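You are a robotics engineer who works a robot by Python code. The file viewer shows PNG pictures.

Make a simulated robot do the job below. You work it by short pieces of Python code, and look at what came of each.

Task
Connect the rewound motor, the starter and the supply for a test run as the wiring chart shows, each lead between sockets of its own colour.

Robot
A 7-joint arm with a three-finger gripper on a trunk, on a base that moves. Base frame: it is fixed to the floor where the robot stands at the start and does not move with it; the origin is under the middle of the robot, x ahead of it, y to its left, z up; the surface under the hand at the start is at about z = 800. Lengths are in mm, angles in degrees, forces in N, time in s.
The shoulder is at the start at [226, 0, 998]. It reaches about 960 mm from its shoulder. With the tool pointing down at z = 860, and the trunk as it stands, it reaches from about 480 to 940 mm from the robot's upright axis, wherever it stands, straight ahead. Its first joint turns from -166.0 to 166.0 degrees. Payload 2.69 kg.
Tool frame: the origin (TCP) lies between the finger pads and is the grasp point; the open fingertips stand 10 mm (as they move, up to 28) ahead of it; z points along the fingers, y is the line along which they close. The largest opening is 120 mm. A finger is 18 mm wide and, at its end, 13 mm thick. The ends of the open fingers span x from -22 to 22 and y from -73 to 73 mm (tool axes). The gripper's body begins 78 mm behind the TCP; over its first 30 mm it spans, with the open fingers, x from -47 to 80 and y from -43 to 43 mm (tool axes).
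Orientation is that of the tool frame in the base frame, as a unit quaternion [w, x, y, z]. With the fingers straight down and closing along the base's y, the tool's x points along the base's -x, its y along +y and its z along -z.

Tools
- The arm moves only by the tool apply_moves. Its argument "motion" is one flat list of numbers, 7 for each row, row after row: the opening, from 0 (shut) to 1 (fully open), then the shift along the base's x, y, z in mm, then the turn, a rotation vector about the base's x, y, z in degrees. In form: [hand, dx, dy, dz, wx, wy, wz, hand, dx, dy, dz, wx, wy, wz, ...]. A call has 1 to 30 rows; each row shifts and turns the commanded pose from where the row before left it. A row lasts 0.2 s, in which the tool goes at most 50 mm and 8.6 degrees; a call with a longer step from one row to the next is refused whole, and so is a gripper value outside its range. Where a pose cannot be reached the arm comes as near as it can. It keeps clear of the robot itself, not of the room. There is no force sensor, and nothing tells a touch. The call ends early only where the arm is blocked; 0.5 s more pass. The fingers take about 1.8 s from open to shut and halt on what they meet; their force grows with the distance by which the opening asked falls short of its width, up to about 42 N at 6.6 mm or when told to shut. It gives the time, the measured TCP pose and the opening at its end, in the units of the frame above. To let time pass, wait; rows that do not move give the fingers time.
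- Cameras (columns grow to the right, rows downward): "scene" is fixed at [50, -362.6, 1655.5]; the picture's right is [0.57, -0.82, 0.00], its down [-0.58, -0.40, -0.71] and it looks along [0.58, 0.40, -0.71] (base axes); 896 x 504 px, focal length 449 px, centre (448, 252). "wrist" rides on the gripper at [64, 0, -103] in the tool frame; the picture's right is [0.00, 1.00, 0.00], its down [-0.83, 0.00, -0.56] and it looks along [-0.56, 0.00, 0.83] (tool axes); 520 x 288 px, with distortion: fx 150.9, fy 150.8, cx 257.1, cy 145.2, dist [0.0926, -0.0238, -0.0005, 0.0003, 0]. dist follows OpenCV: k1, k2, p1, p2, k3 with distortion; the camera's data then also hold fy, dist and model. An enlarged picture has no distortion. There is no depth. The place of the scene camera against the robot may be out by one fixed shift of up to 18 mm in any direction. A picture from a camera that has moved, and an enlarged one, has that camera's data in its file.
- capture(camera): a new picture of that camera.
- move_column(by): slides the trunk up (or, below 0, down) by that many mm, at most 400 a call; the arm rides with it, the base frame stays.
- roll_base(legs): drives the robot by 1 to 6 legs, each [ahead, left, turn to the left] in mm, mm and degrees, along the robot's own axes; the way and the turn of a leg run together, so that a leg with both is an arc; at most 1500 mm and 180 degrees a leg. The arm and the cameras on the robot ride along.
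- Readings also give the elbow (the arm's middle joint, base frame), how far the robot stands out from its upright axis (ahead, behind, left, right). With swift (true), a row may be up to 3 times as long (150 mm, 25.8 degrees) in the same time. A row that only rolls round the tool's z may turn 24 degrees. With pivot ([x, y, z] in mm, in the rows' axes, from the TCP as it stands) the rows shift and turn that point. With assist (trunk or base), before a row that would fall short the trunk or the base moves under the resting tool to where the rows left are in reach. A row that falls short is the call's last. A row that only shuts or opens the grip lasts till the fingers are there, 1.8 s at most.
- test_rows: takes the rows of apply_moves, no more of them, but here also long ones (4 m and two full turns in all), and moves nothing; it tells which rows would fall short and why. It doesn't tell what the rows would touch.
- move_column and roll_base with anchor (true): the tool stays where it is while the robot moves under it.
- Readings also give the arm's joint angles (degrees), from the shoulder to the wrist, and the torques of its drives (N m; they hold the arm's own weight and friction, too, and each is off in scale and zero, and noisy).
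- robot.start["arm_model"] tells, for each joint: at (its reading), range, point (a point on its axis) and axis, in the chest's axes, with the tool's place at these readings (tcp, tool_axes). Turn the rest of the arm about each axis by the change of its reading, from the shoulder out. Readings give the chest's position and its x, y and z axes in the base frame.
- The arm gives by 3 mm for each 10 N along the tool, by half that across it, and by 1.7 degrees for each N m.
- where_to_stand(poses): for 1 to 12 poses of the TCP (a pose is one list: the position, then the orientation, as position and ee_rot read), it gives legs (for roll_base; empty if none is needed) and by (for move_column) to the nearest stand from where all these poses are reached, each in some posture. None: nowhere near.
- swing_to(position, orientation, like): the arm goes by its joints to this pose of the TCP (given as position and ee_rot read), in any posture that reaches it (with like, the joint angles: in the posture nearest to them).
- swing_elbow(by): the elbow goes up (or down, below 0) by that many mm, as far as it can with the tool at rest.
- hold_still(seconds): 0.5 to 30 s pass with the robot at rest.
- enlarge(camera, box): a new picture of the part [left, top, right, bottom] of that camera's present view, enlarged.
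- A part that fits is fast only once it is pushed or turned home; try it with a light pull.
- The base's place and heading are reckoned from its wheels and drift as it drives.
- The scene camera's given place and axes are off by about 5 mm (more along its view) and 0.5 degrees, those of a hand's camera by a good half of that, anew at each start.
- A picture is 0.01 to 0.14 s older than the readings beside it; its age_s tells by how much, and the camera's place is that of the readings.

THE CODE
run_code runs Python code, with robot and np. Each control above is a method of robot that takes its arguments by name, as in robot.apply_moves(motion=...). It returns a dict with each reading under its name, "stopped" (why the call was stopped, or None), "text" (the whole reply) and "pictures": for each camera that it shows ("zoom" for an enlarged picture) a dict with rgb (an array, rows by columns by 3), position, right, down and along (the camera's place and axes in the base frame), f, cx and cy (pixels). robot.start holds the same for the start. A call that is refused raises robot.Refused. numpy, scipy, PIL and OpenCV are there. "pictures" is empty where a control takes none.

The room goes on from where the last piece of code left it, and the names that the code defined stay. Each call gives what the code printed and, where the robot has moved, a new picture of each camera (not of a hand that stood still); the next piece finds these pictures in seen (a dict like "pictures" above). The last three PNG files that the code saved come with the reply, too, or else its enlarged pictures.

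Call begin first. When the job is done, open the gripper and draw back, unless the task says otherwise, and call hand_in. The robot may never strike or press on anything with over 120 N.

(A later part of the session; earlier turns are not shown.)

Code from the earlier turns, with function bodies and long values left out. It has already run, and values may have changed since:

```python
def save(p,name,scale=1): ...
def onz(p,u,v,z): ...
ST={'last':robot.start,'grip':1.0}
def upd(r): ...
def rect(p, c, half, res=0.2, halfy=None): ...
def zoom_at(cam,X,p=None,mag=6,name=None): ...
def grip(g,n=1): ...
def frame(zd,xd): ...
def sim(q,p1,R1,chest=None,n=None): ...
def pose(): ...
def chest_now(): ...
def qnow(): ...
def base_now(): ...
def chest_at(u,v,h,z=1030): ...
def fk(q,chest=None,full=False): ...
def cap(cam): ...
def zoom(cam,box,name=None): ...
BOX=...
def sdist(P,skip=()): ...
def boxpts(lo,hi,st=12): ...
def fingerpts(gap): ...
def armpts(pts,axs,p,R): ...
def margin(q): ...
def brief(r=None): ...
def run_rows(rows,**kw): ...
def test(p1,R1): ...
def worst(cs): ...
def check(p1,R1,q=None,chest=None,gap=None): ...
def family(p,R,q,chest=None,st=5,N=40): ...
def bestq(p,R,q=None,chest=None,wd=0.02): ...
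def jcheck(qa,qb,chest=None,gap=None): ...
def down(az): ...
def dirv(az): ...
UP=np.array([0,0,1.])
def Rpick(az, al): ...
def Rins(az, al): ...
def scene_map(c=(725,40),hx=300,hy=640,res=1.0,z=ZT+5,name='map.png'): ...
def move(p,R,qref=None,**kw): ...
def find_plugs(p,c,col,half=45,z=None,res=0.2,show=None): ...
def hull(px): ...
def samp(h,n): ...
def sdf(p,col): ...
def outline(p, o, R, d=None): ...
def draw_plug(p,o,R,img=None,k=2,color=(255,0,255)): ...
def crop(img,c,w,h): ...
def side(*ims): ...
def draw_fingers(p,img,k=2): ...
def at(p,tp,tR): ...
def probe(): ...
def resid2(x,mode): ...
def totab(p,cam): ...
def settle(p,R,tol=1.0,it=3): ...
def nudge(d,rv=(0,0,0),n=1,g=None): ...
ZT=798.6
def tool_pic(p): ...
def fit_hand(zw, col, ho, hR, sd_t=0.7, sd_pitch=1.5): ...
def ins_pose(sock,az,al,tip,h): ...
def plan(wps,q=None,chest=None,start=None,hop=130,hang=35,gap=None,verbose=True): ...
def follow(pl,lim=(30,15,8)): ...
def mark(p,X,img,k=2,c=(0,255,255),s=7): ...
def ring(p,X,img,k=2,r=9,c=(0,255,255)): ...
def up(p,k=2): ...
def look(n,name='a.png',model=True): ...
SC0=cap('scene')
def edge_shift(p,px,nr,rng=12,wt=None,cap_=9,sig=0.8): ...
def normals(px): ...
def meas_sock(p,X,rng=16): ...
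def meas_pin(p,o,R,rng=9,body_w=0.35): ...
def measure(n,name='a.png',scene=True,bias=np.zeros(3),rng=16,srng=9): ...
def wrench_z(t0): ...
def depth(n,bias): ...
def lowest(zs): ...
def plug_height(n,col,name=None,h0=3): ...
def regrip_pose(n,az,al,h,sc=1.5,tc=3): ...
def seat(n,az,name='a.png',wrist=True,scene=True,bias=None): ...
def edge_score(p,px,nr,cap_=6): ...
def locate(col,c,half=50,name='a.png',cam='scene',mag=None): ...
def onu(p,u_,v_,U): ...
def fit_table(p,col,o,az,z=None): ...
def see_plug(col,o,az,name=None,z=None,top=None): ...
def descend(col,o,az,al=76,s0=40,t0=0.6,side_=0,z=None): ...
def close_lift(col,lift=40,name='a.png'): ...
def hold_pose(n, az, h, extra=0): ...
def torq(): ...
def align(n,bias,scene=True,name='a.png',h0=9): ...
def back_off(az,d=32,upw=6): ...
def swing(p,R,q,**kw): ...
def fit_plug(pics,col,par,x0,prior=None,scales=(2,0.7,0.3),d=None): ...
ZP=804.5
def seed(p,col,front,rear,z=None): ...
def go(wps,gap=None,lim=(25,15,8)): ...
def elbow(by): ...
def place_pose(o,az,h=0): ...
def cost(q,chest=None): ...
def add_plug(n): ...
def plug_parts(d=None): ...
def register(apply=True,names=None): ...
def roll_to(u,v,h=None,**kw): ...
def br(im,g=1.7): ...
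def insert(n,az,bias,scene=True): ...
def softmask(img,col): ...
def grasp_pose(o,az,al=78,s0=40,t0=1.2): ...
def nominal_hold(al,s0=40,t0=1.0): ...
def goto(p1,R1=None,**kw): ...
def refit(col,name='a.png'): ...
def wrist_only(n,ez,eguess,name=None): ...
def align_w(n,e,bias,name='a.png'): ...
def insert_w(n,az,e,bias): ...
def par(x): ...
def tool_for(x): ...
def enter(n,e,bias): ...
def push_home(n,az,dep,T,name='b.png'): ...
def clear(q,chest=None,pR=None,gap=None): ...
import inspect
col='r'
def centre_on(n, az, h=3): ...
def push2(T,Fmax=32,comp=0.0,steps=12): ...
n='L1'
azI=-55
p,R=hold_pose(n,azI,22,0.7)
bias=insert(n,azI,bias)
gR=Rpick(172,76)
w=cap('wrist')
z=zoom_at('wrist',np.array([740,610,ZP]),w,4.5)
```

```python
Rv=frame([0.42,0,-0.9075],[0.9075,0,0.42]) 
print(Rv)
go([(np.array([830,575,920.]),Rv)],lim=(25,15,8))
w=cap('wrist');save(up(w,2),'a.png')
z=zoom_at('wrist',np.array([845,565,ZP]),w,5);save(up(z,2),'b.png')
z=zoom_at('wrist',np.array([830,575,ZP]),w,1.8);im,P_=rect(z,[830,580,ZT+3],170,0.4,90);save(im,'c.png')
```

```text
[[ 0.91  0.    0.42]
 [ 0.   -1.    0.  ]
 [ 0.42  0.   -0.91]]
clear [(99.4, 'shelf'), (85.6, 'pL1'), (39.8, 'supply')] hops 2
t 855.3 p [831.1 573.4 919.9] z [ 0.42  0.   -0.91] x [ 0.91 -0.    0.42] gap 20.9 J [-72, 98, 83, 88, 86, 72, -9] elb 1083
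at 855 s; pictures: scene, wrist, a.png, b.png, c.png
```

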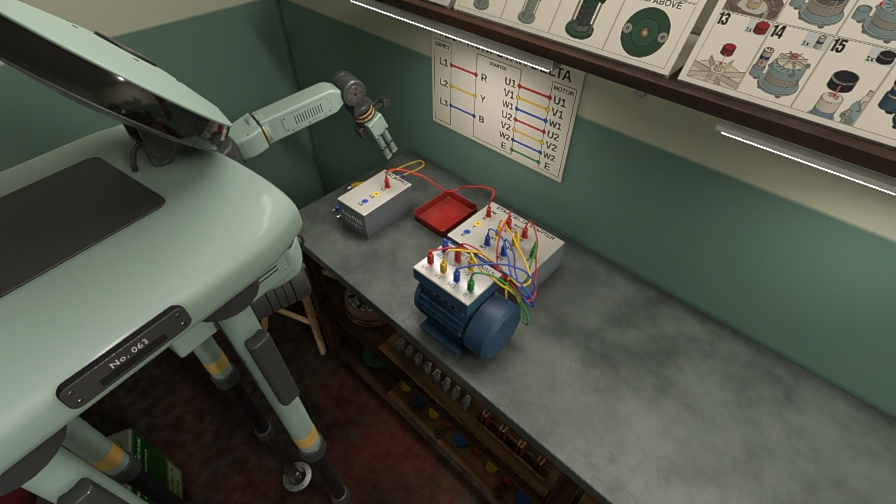

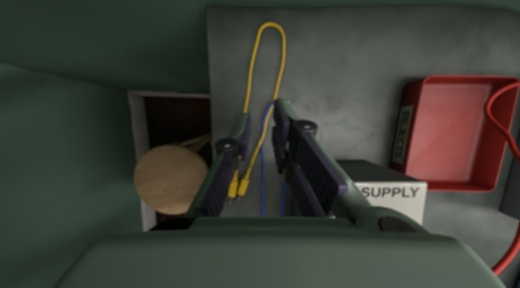

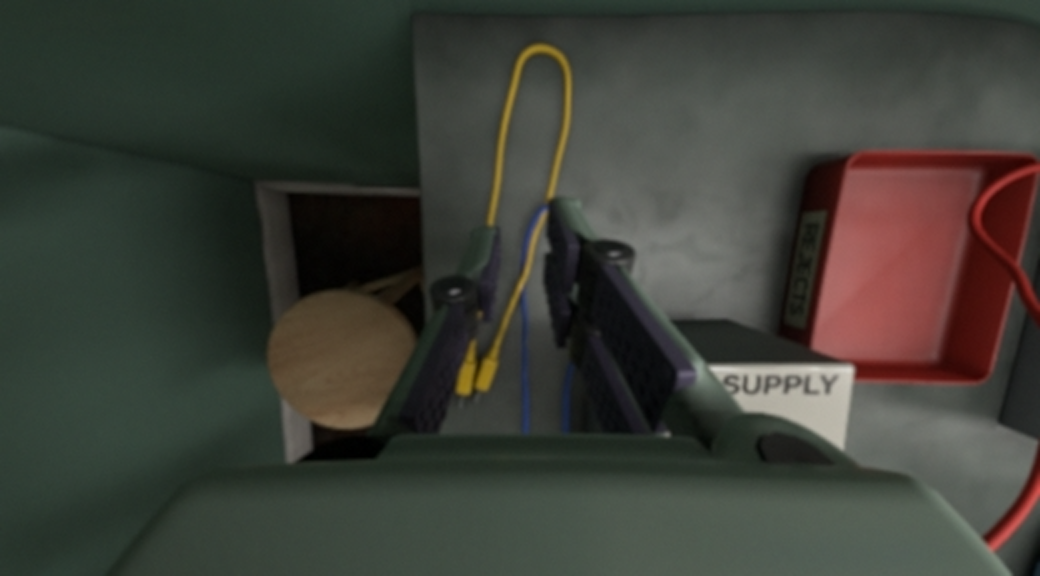

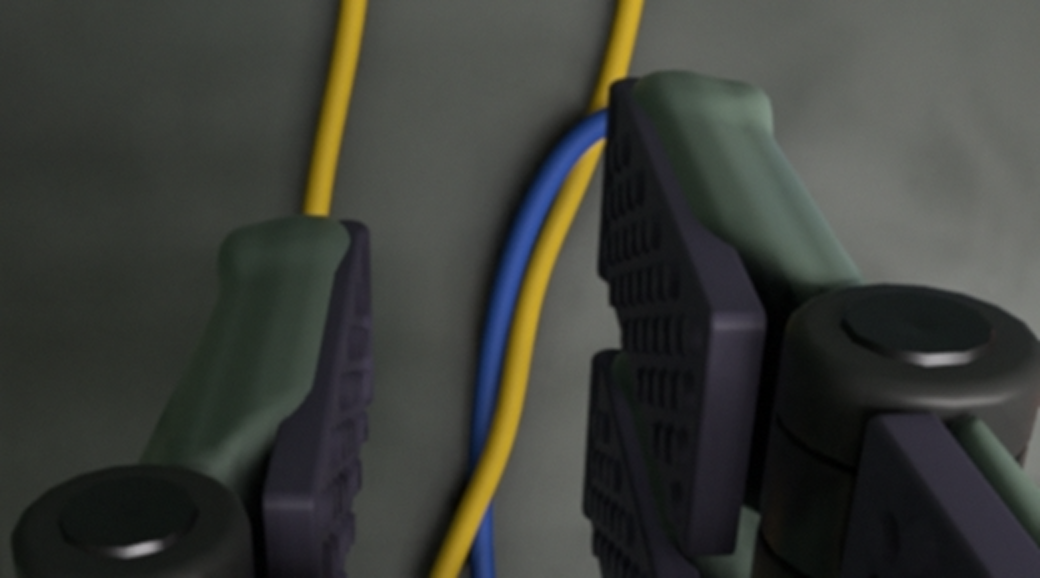

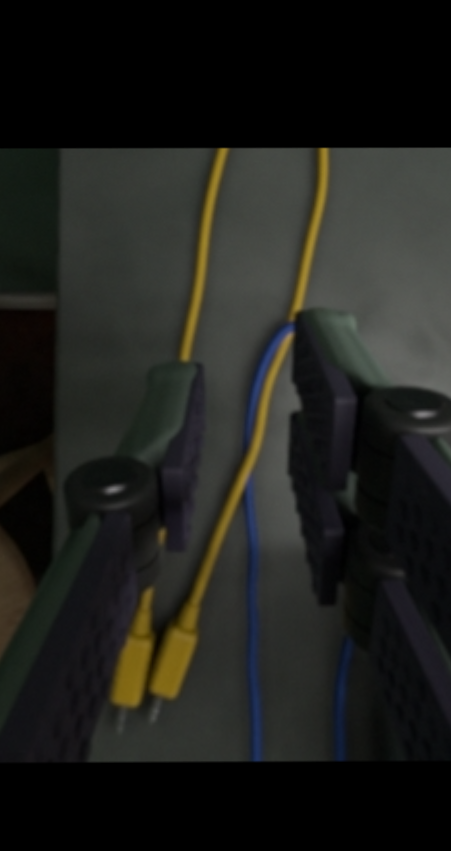

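```python
print([ (j['range']) for j in robot.start['arm_model']['joints']] if 'joints' in robot.start['arm_model'] else robot.start['arm_model'])
print(BOX)
for xa in (-11,150,169,190,210):
    R=frame([0,0,-1],dirv(xa));p=np.array([903,547,827.5]);q=bestq(p,R,qnow())
    print(xa,None if q is None else (q.round().tolist(),clear(q,pR=(p,R),gap=20)))
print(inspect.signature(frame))
```

```text
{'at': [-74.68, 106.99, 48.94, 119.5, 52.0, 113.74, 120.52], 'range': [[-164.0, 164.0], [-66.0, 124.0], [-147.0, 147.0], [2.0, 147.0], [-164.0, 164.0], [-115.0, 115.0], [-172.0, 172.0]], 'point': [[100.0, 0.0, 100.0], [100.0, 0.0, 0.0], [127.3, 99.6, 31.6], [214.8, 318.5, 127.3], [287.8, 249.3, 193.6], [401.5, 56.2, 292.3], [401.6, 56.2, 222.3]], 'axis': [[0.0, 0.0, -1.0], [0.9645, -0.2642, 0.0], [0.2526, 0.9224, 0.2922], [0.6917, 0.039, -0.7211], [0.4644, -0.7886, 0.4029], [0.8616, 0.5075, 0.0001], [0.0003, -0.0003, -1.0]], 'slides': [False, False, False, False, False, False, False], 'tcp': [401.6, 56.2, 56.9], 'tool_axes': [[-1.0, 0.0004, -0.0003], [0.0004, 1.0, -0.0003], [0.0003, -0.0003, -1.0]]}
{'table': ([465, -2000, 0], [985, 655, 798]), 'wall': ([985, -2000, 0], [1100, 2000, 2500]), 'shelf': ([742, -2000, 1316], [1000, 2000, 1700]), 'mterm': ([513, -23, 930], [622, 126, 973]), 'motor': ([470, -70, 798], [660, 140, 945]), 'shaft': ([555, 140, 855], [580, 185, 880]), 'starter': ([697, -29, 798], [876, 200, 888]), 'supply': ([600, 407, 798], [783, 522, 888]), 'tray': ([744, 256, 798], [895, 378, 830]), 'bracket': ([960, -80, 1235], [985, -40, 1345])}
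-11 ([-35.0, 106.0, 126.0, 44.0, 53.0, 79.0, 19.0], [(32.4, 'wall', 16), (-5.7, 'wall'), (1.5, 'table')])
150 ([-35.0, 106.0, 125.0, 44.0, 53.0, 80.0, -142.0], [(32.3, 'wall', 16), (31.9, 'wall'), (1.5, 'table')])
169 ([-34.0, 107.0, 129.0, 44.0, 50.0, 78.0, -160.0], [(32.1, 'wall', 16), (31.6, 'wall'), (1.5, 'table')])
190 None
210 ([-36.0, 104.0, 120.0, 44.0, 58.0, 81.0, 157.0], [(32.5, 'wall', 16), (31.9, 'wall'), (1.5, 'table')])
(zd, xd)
at 855 s; pictures: none, as the robot has not moved
```

```python
RV=lambda xa:frame([0,0,-1],dirv(xa))
wps=[(np.array([850,570,930.]),RV(0)),(np.array([860,560,930.]),RV(80)),(np.array([880,550,920.]),RV(165)),(np.array([903,547,865.]),RV(165))]
pl=plan(wps)
follow(pl,(20,15,8))
w=cap('wrist');z=zoom_at('wrist',np.array([890,550,ZT]),w,2.5);save(up(z,2),'a.png')
im,P_=rect(z,[890,555,ZT+2],60,0.2);save(im,'b.png')
```

```text
[850. 570. 930.] [-49, 104, 92, 55, 78, 97, 2] [(86.7, 'wall'), (49.0, 'wall'), (47.9, 'supply')] elb [ 494.  525. 1115.]
[853. 567. 930.] [-48, 105, 93, 54, 76, 96, -25] [(83.4, 'wall'), (45.6, 'wall'), (53.9, 'supply')] elb [ 497.  522. 1118.]
[857. 563. 930.] [-48, 103, 90, 54, 80, 98, -52] [(80.2, 'wall'), (48.1, 'wall'), (63.3, 'supply')] elb [ 502.  521. 1109.]
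[860. 560. 930.] [-47, 103, 91, 53, 79, 97, -79] [(76.8, 'wall'), (66.5, 'wall'), (63.5, 'supply')] elb [ 505.  518. 1112.]
[867. 557. 927.] [-46, 104, 92, 52, 78, 97, -107] [(70.0, 'wall'), (67.4, 'wall'), (63.4, 'supply')] elb [ 511.  512. 1112.]
[873. 553. 923.] [-44, 104, 94, 50, 77, 96, -135] [(63.2, 'wall'), (60.4, 'wall'), (68.4, 'supply')] elb [ 518.  506. 1112.]
[880. 550. 920.] [-43, 104, 95, 48, 76, 95, -162] [(56.4, 'wall'), (54.2, 'wall'), (70.9, 'wall')] elb [ 524.  499. 1112.]
[903. 547. 865.] [-36, 106, 118, 42, 59, 85, -158] [(32.4, 'wall'), (31.2, 'wall'), (39.0, 'table')] elb [ 550.  471. 1114.]
t 865.3 p [902.3 546.7 865.4] z [-0. -0. -1.] x [-0.97  0.26  0.  ] gap 20.9 J [-36, 105, 115, 42, 61, 86, -158] elb 1108
at 865 s; pictures: scene, wrist, a.png, b.png
```

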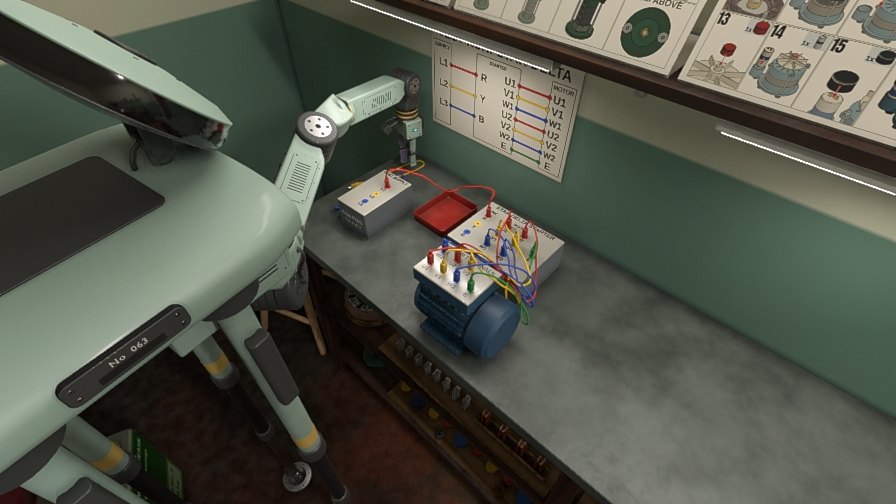

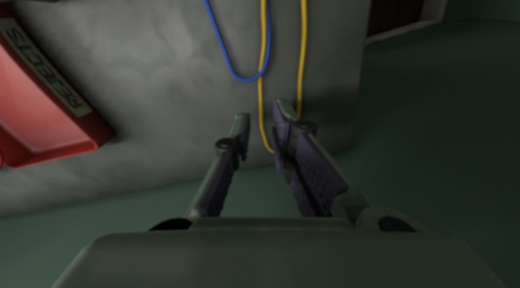

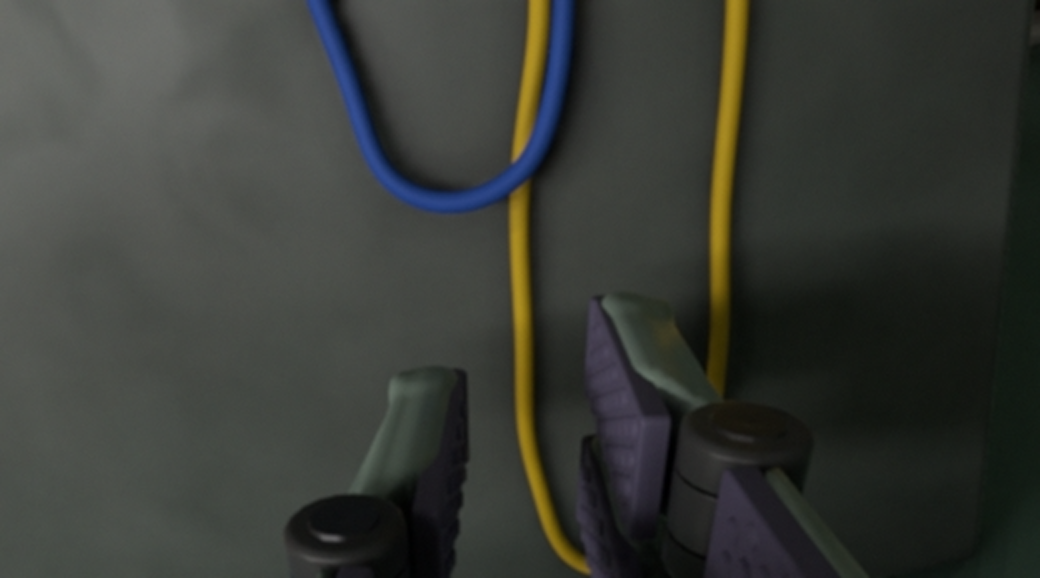

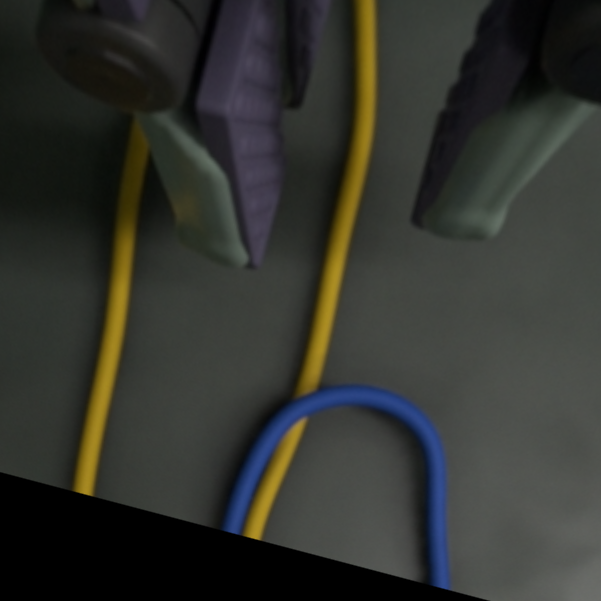

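```python
goto(np.array([903,546.8,832.]),RV(165),step=12)
T=torq();p0=pose()[0]
for i in range(6):
    nudge([0,0,-1.2]);F=wrench_z(T);print(pose()[0].round(1),F.round(1))
    if pose()[0][2]<827.6 or F[2]>5: break
save(up(zoom('wrist',[200,90,320,170]),2),'a.png')
grip(0,2);print(ST['last']['finger_gap'],pose()[0].round(1),wrench_z(T).round(1))
save(up(zoom('wrist',[200,90,320,170]),2),'b.png')
nudge([0,0,30],n=3);print(ST['last']['finger_gap'])
save(up(zoom_at('scene',np.array([880,560,830.]),SC0,5),1),'c.png')
```

```text
t 866.4 p [902.9 547.  829.8] z [ 0.  0. -1.] x [-0.97  0.26  0.  ] gap 20.9 J [-36, 104, 118, 43, 60, 82, -158] elb 1098
[902.8 547.9 829.2] [0.1 0.  0.2]
[903.2 546.8 828.4] [0.  0.1 0.5]
[903.5 547.5 827.9] [-0.   0.2  0.5]
[903.5 547.5 827.9] [-0.6 -0.1  2.9]
[903.4 547.3 827.9] [-0.5 -0.5  6.6]
2.6 [904.4 547.2 826.6] [0.3 0.2 3.8]
2.6
at 871 s; pictures: scene, wrist, a.png, b.png, c.png
```

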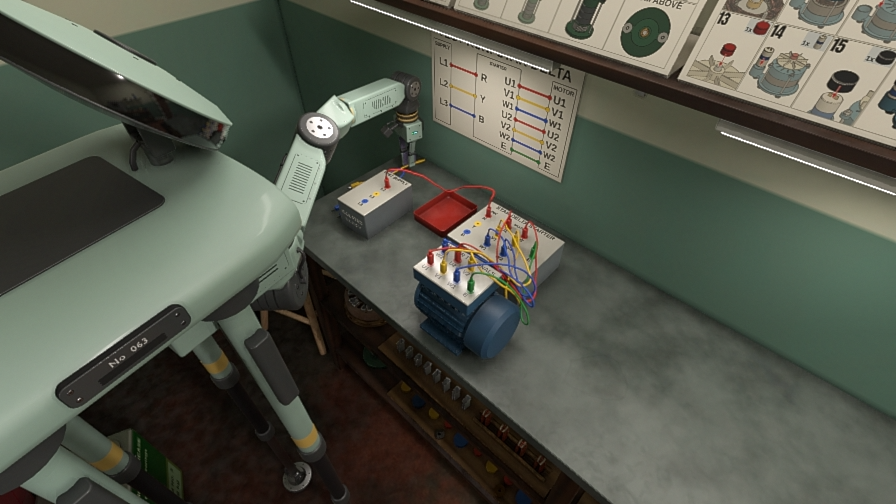

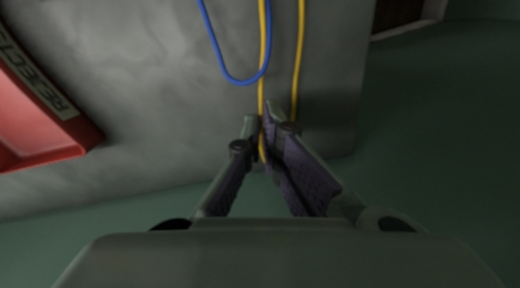

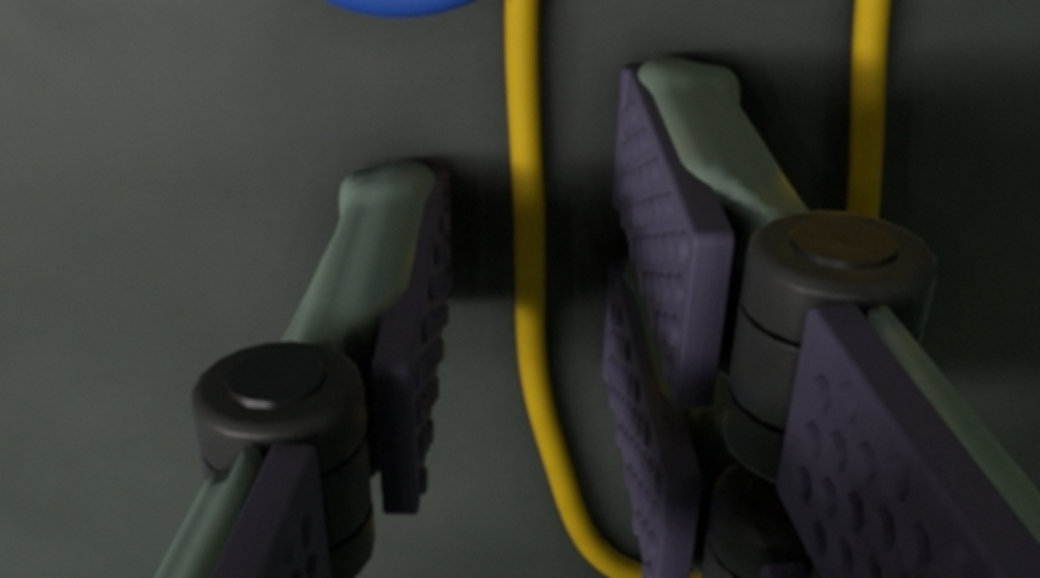

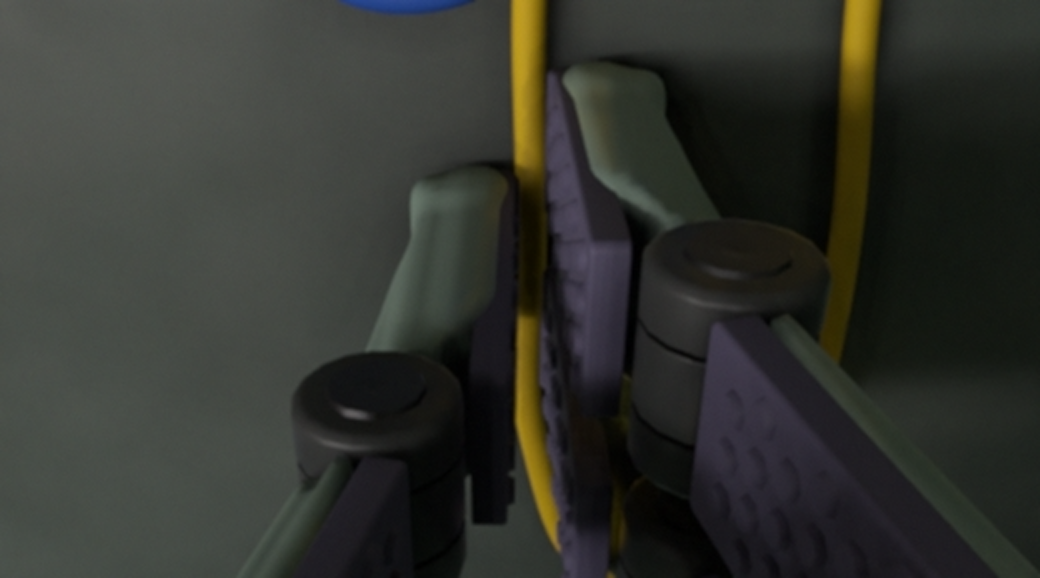

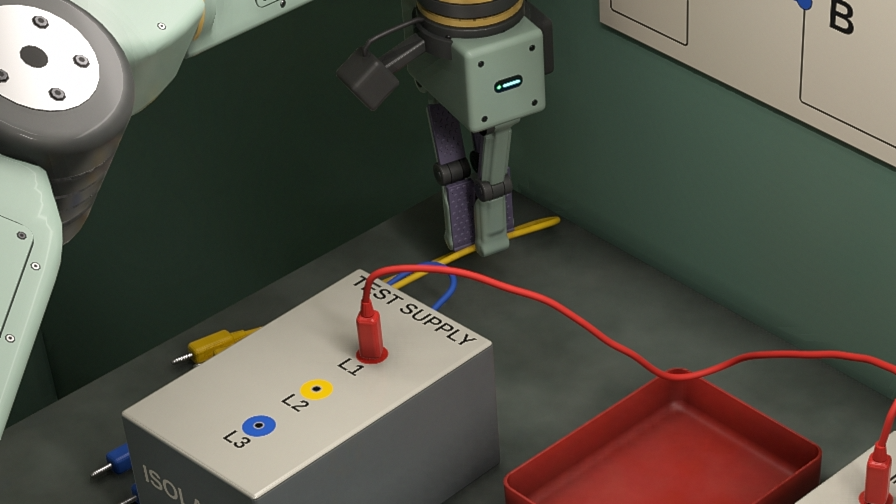

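```python
goto(np.array([900,545,975.]),RV(165),step=15)
upd(robot.hold_still(seconds=0.6))
save(up(zoom_at('scene',np.array([830,560,880.]),SC0,4),1),'a.png')
save(up(cap('wrist'),2),'b.png')
```

```text
t 873.6 p [900.8 543.  977.1] z [ 0. -0. -1.] x [-0.96  0.27 -0.  ] gap 2.6 J [-32, 112, 115, 30, 58, 97, -153] elb 1150
at 874 s; pictures: scene, wrist, a.png, b.png
```

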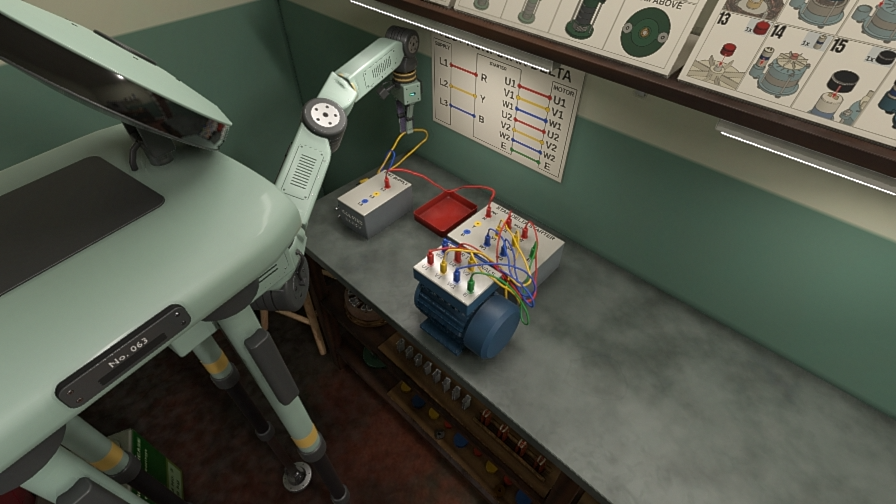

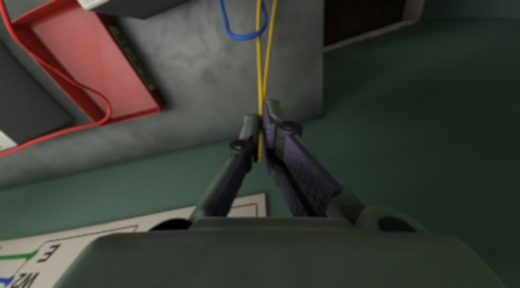

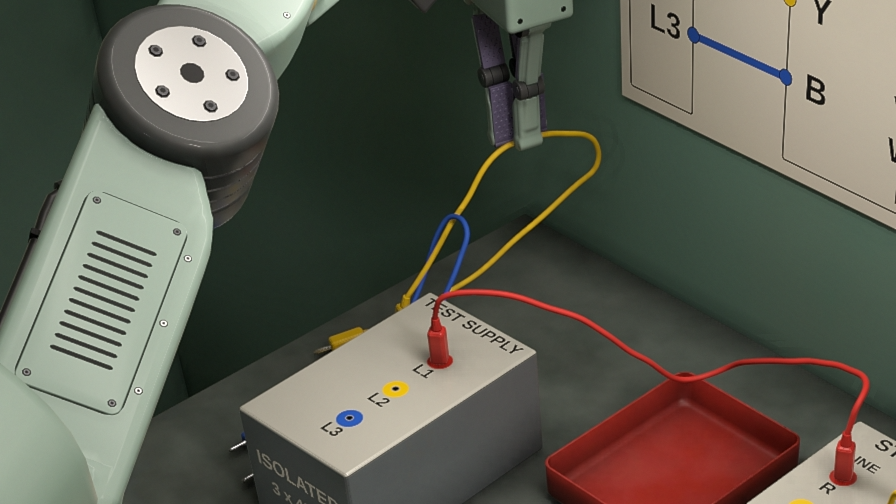

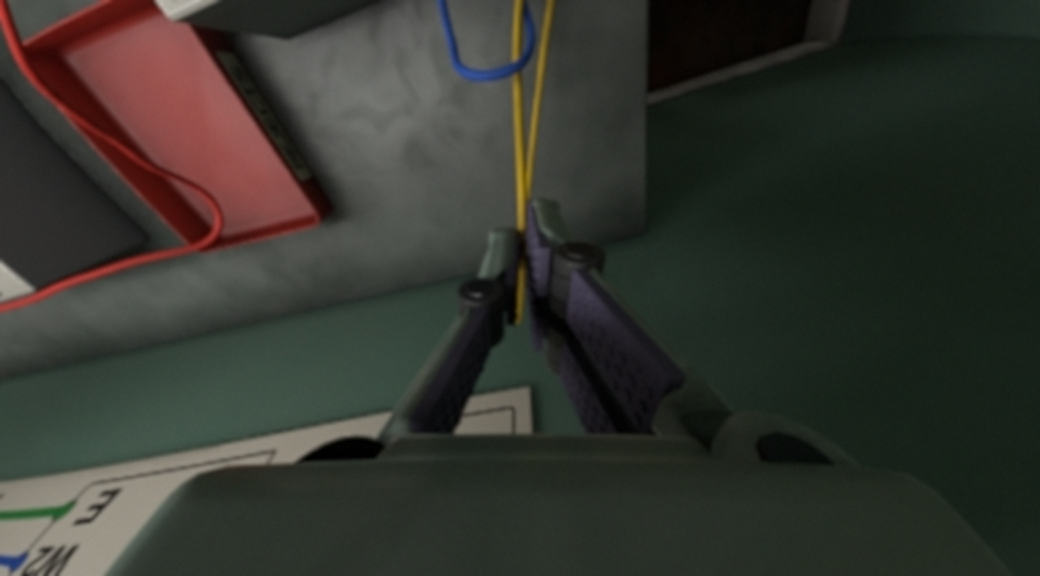

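```python
def RT(xa,t):
    f=dirv(xa+180);z=f*np.sin(np.radians(t))-UP*np.cos(np.radians(t));x=-f*np.cos(np.radians(t))-UP*np.sin(np.radians(t));return frame(z,x)
for xa in (165,150,135):
    print(xa);pl=plan([(np.array([895,545,1000.]),RT(xa,25)),(np.array([890,545,1040.]),RT(xa,50)),(np.array([890,545,1100.]),RT(xa,60))])
```

```text
165
[ 895.  545. 1000.] [-54, 93, 64, 67, 93, 91, -169] [(35.4, 'wall'), (35.0, 'wall'), (53.6, 'wall')] elb [ 470.  554. 1064.]
[ 890.  545. 1040.] [-74, 111, 89, 85, 56, 44, -163] [(46.4, 'shelf'), (80.4, 'wall'), (44.1, 'wall')] elb [ 355.  578. 1162.]
[ 890.  545. 1100.] [-77, 110, 83, 86, 54, 39, -161] [(59.3, 'shelf'), (108.4, 'shelf'), (56.2, 'wall')] elb [ 337.  584. 1158.]
150
[ 895.  545. 1000.] [-52, 94, 64, 59, 87, 93, -151] [(35.7, 'wall'), (34.8, 'wall'), (53.4, 'wall')] elb [ 480.  546. 1071.]
[ 890.  545. 1040.] [-68, 95, 71, 73, 65, 67, -147] [(53.4, 'shelf'), (76.4, 'wall'), (51.8, 'wall')] elb [ 396.  589. 1071.]
[ 890.  545. 1100.] [-69, 94, 65, 73, 62, 64, -146] [(49.4, 'shelf'), (108.4, 'shelf'), (56.7, 'wall')] elb [ 389.  592. 1068.]
135
[898. 544. 988.] [-44, 102, 77, 45, 82, 98, -146] [(36.1, 'wall'), (35.0, 'wall'), (53.8, 'wall')] elb [ 519.  506. 1110.]
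[ 895.  545. 1000.] [-49, 96, 65, 49, 82, 97, -132] [(49.4, 'shelf'), (55.0, 'wall'), (56.5, 'wall')] elb [ 498.  531. 1083.]
[ 890.  545. 1040.] [-60, 94, 68, 58, 58, 80, -128] [(53.2, 'shelf'), (66.5, 'wall'), (56.4, 'wall')] elb [ 437.  572. 1068.]
[ 890.  545. 1100.] [-60, 94, 62, 56, 54, 79, -127] [(42.0, 'shelf'), (96.5, 'wall'), (59.8, 'wall')] elb [ 436.  572. 1072.]
at 874 s; pictures: none, as the robot has not moved
```

```python
goto(np.array([895,545,1000.]),RT(152,25),step=12)
goto(np.array([890,545,1040.]),RT(152,50),step=12)
upd(robot.hold_still(seconds=0.6))
save(up(zoom_at('scene',np.array([830,560,900.]),SC0,4),1),'a.png')
goto(np.array([890,545,1090.]),RT(152,58),step=10)
upd(robot.hold_still(seconds=0.8))
save(up(zoom_at('scene',np.array([830,560,920.]),SC0,3.5),1),'b.png')
```

```text
t 875.7 p [893.7 544.6 998.8] z [ 0.38 -0.19 -0.9 ] x [-0.8   0.42 -0.43] gap 2.6 J [-57, 114, 100, 62, 51, 72, -146] elb 1174
t 877.4 p [ 889.4  545.1 1041.5] z [ 0.67 -0.37 -0.64] x [-0.57  0.31 -0.77] gap 2.6 J [-71, 108, 87, 75, 45, 55, -141] elb 1141
t 879.7 p [ 889.8  545.4 1088. ] z [ 0.75 -0.4  -0.53] x [-0.47  0.25 -0.85] gap 2.6 J [-73, 106, 83, 76, 42, 52, -140] elb 1132
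at 882 s; pictures: scene, wrist, a.png, b.png
```

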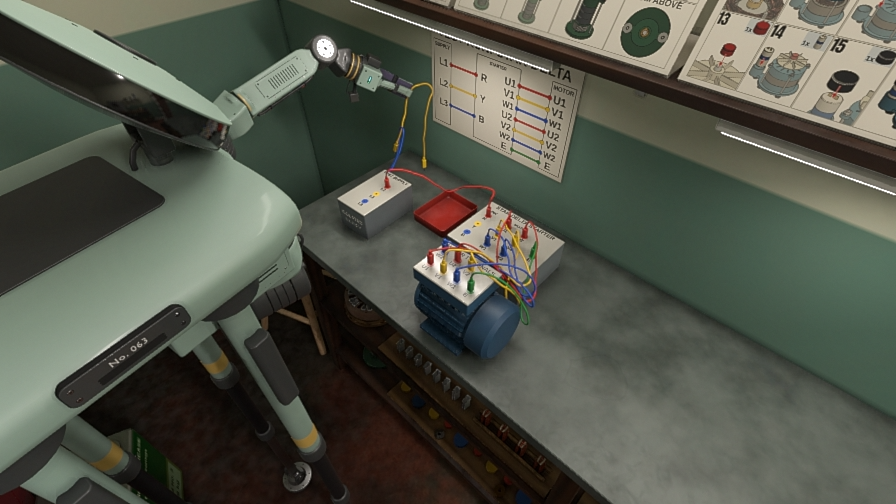

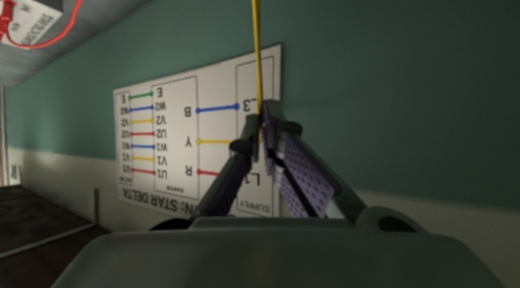

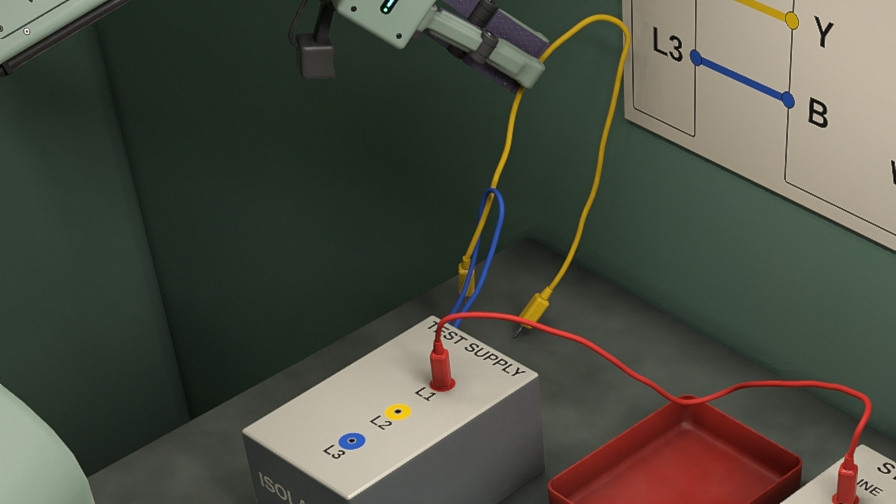

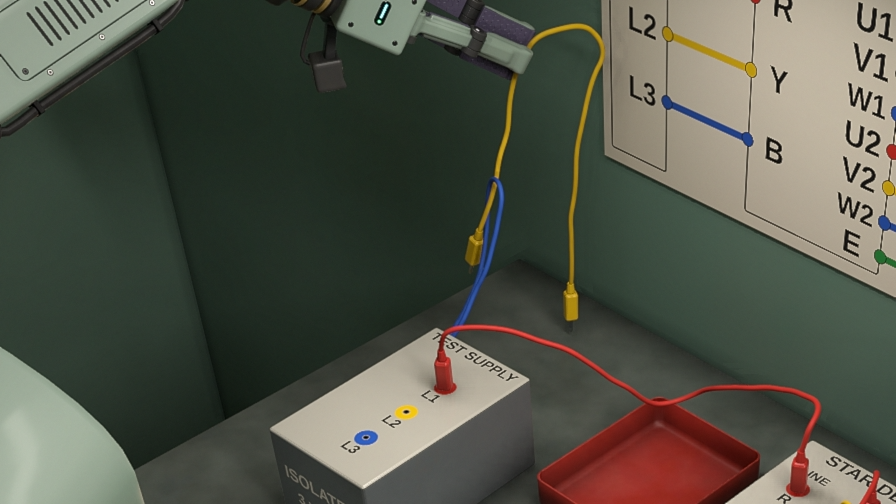

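```python
z=zoom('scene',[365,110,440,180]);save(up(z,2),'a.png');print(z['rgb'].shape)
```

```text
(504, 896, 3)
at 882 s; pictures: a.png
```

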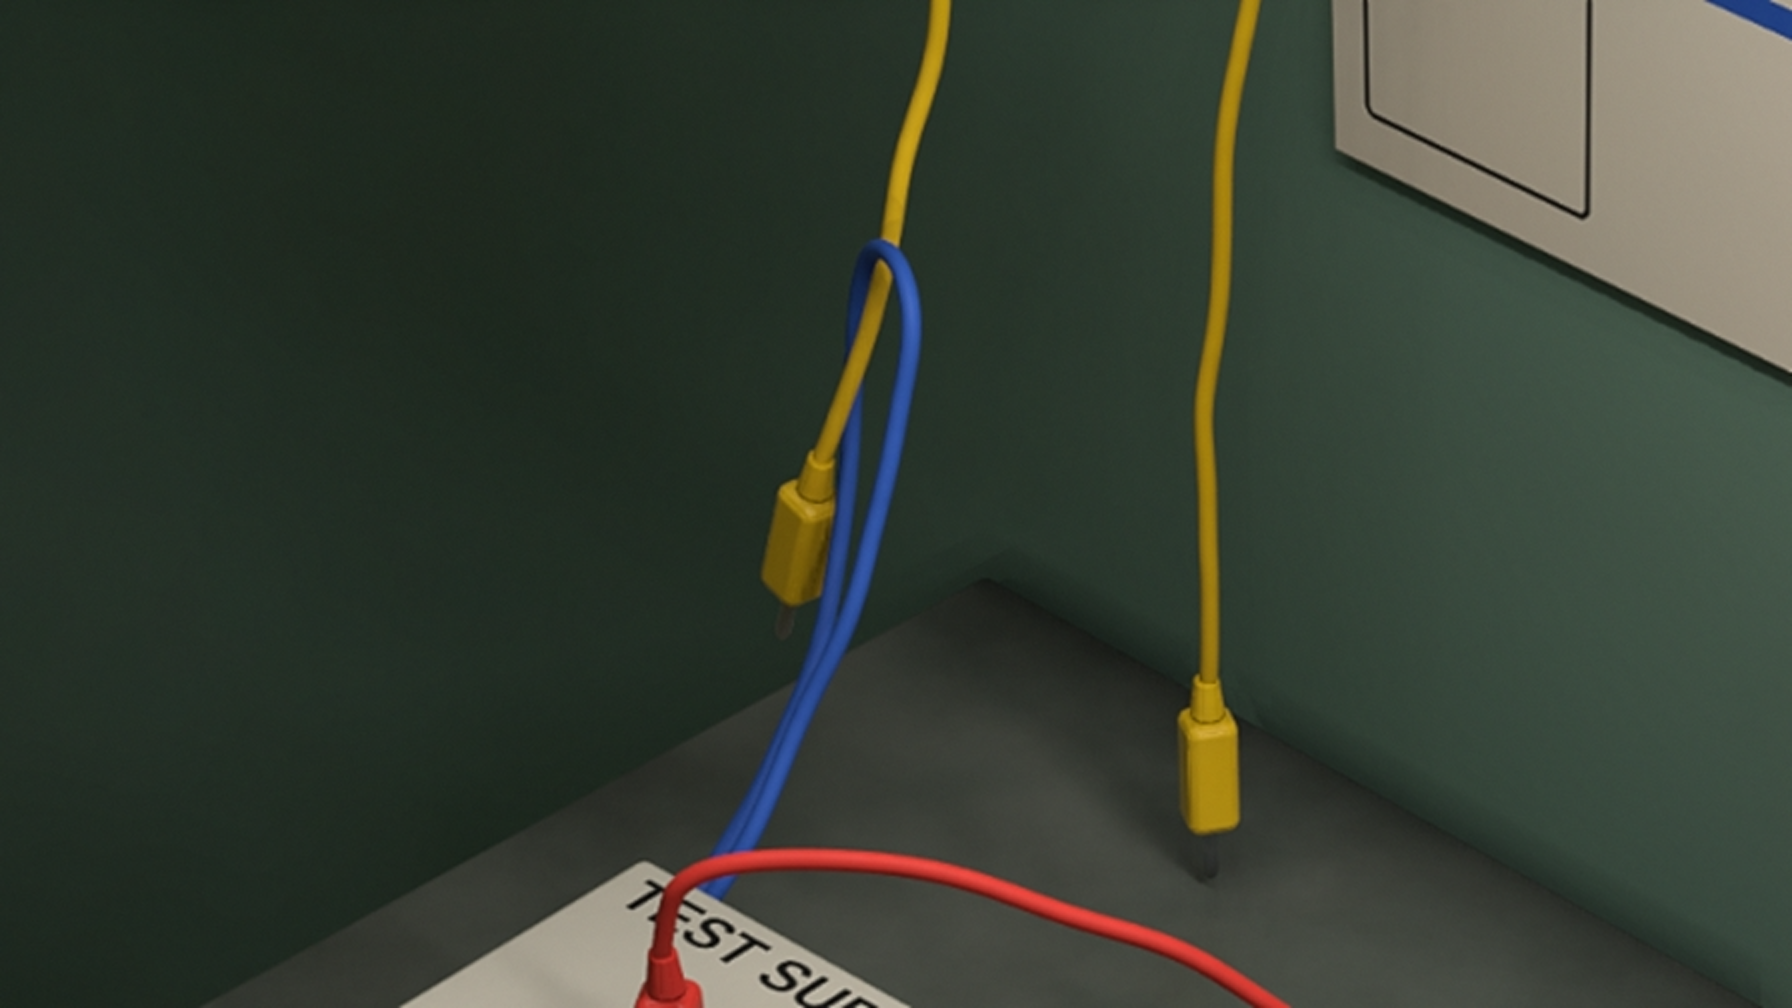

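```python
goto(np.array([880,535,1100.]),RT(152,68),step=10)
print(clear(qnow()))
rows=[]
for i in range(3): rows+=[[0,0,0,-35,0,0,0],[0,0,0,35,0,0,0]]
run_rows(rows);upd(robot.hold_still(seconds=1))
brief()
save(up(zoom_at('scene',np.array([830,560,920.]),SC0,3.5),1),'b.png')
```

```text
t 882.8 p [ 879.   534.6 1100.2] z [ 0.82 -0.43 -0.37] x [-0.33  0.18 -0.93] gap 2.6 J [-78, 101, 79, 83, 41, 45, -138] elb 1110
[(86.4, 'shelf', 16), (123.0, 'shelf'), (70.4, 'wall')]
t 886.1 p [ 877.9  536.5 1102.9] z [ 0.82 -0.44 -0.37] x [-0.33  0.18 -0.93] gap 2.6 J [-78, 101, 79, 83, 40, 44, -137] elb 1112
at 886 s; pictures: scene, wrist, b.png
```

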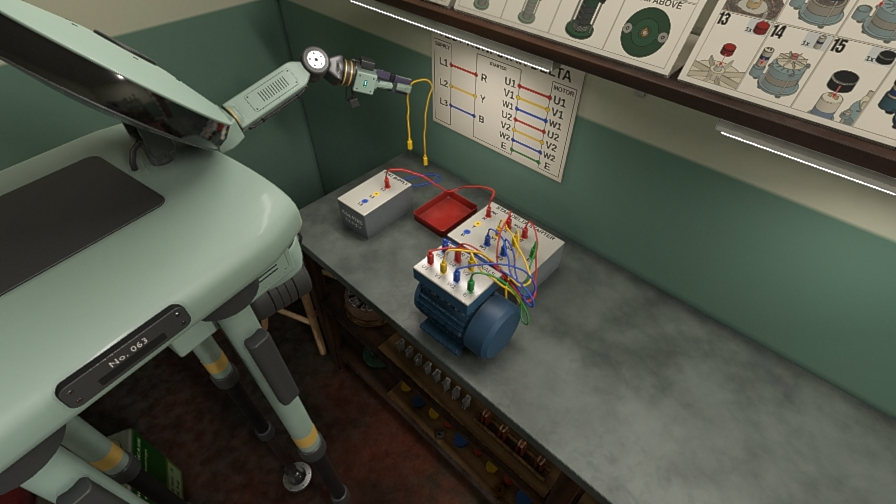

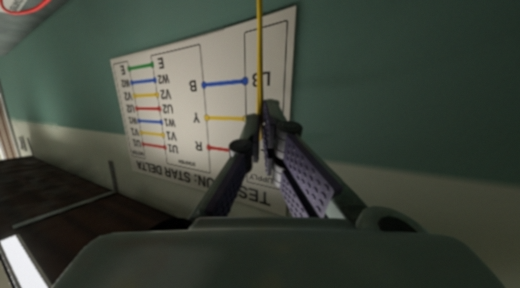

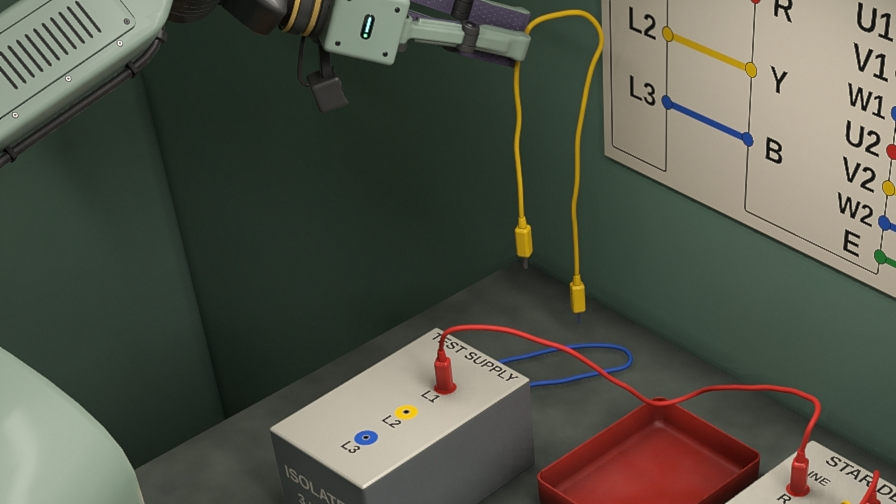

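```python
wA=[(np.array([820,590,1165.]),RT(150,70)),(np.array([640,600,1190.]),RT(140,65)),(np.array([505,480,1190.]),RT(130,58)),(np.array([505,470,1110.]),RT(130,58))]
wB=[(np.array([520,420,1030.]),RT(125,50)),(np.array([555,350,940.]),RT(118,30)),(np.array([585,295,850.]),RT(112,8))]
pl=plan(wA+wB)
```

```text
[ 820.  590. 1165.] [-82, 102, 72, 76, 35, 57, -133] [(66.0, 'shelf'), (61.1, 'shelf'), (83.7, 'wall')] elb [ 306.  601. 1116.]
[ 730.  595. 1178.] [-92, 102, 67, 81, 31, 67, -130] [(74.3, 'shelf'), (63.9, 'shelf'), (94.6, 'shelf')] elb [ 245.  601. 1116.]
[ 640.  600. 1190.] [-101, 101, 63, 83, 27, 79, -128] [(126.5, 'shelf'), (98.1, 'shelf'), (106.7, 'shelf')] elb [ 194.  593. 1116.]
[ 572.  540. 1190.] [-110, 101, 58, 96, 24, 82, -130] [(185.5, 'shelf'), (148.2, 'shelf'), (144.1, 'shelf')] elb [ 137.  574. 1115.]
[ 505.  480. 1190.] [-118, 100, 52, 107, 19, 85, -133] [(243.5, 'shelf'), (206.3, 'shelf'), (198.3, 'shelf')] elb [  89.  550. 1112.]
[ 505.  470. 1110.] [-124, 96, 61, 117, 22, 79, -126] [(279.8, 'motor'), (250.5, 'shelf'), (203.7, 'supply')] elb [  59.  535. 1086.]
[ 520.  420. 1030.] [-123, 97, 67, 128, 30, 73, -125] [(236.5, 'supply'), (191.8, 'supply'), (125.4, 'supply')] elb [  68.  542. 1086.]
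[555. 350. 940.] [-106, 103, 73, 138, 50, 68, -141] [(155.8, 'supply'), (111.1, 'supply'), (61.0, 'supply')] elb [ 162.  583. 1119.]
[585. 295. 850.] [-78, 106, 85, 140, 74, 73, -165] [(102.1, 'supply'), (61.0, 'supply'), (21.2, 'table')] elb [ 334.  592. 1134.]
at 886 s; pictures: none, as the robot has not moved
```

```python
for p_,R_ in wA: goto(p_,R_,step=20)
upd(robot.hold_still(seconds=1))
save(up(zoom_at('scene',np.array([560,430,920.]),SC0,3),1),'b.png')
```

```text
t 888.1 p [ 821.   588.6 1165.1] z [ 0.81 -0.47 -0.34] x [-0.3   0.18 -0.94] gap 2.6 J [-82, 102, 72, 76, 34, 57, -132] elb 1120
t 891.6 p [ 641.7  601.6 1187.6] z [ 0.7  -0.58 -0.42] x [-0.32  0.27 -0.91] gap 2.6 J [-101, 101, 64, 83, 27, 78, -128] elb 1117
t 895.0 p [ 503.4  476.9 1188.5] z [ 0.54 -0.65 -0.54] x [-0.35  0.41 -0.84] gap 2.6 J [-118, 100, 52, 107, 20, 86, -133] elb 1108
t 897.0 p [ 505.9  469.2 1111.9] z [ 0.54 -0.65 -0.53] x [-0.34  0.41 -0.85] gap 2.6 J [-118, 89, 54, 115, 28, 84, -134] elb 1038
at 899 s; pictures: scene, wrist, b.png
```

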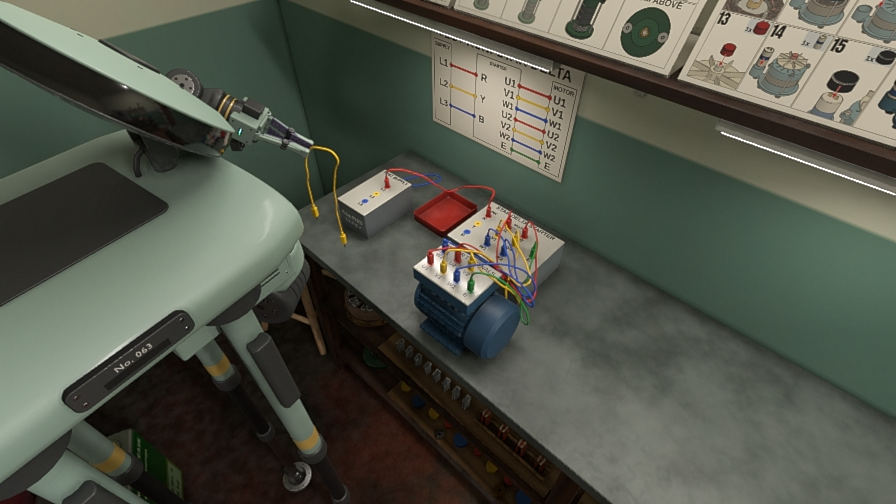

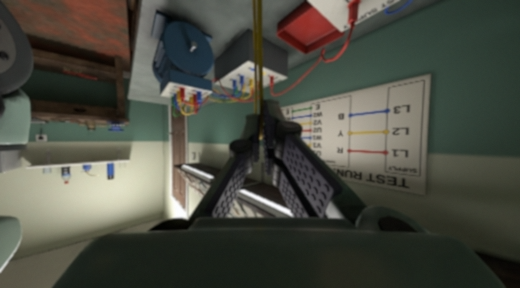

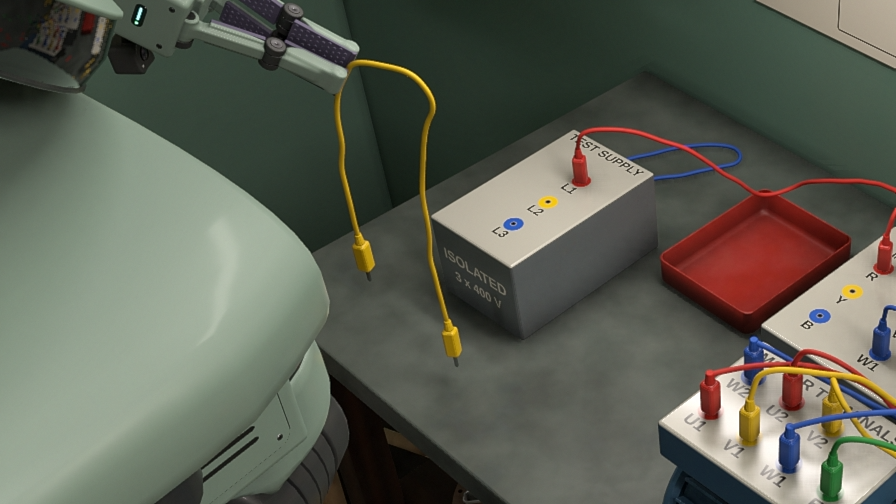

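```python
z=zoom_at('scene',np.array([560,430,920.]),SC0,3);tp,tR=pose()
def onplane(p,px,X0,nrm):
    c=np.array(p['position']);d=onz(p,*px,800)-c;return c+d*((X0-c)@nrm)/(d@nrm)
for px in [(457,366),(369,280)]: print(onplane(z,px,tp,tR[:,1]).round())
goto(np.array([515,440,1055.]),RT(127,54),step=12)
upd(robot.hold_still(seconds=0.5))
save(up(zoom_at('scene',np.array([560,400,900.]),SC0,3),1),'a.png')
goto(np.array([530,400,1005.]),RT(123,45),step=12)
upd(robot.hold_still(seconds=0.5))
save(up(zoom_at('scene',np.array([560,400,900.]),SC0,3),1),'b.png')
```

```text
[543. 427. 799.]
[505. 473. 898.]
t 901.8 p [ 515.2  438.4 1052.4] z [ 0.49 -0.65 -0.59] x [-0.34  0.47 -0.81] gap 2.3 J [-119, 87, 58, 123, 33, 81, -134] elb 1011
t 905.6 p [ 529.6  401.5 1005.7] z [ 0.39 -0.6  -0.7 ] x [-0.39  0.59 -0.71] gap 2.3 J [-115, 92, 62, 130, 38, 78, -136] elb 1036
at 907 s; pictures: scene, wrist, a.png, b.png
```

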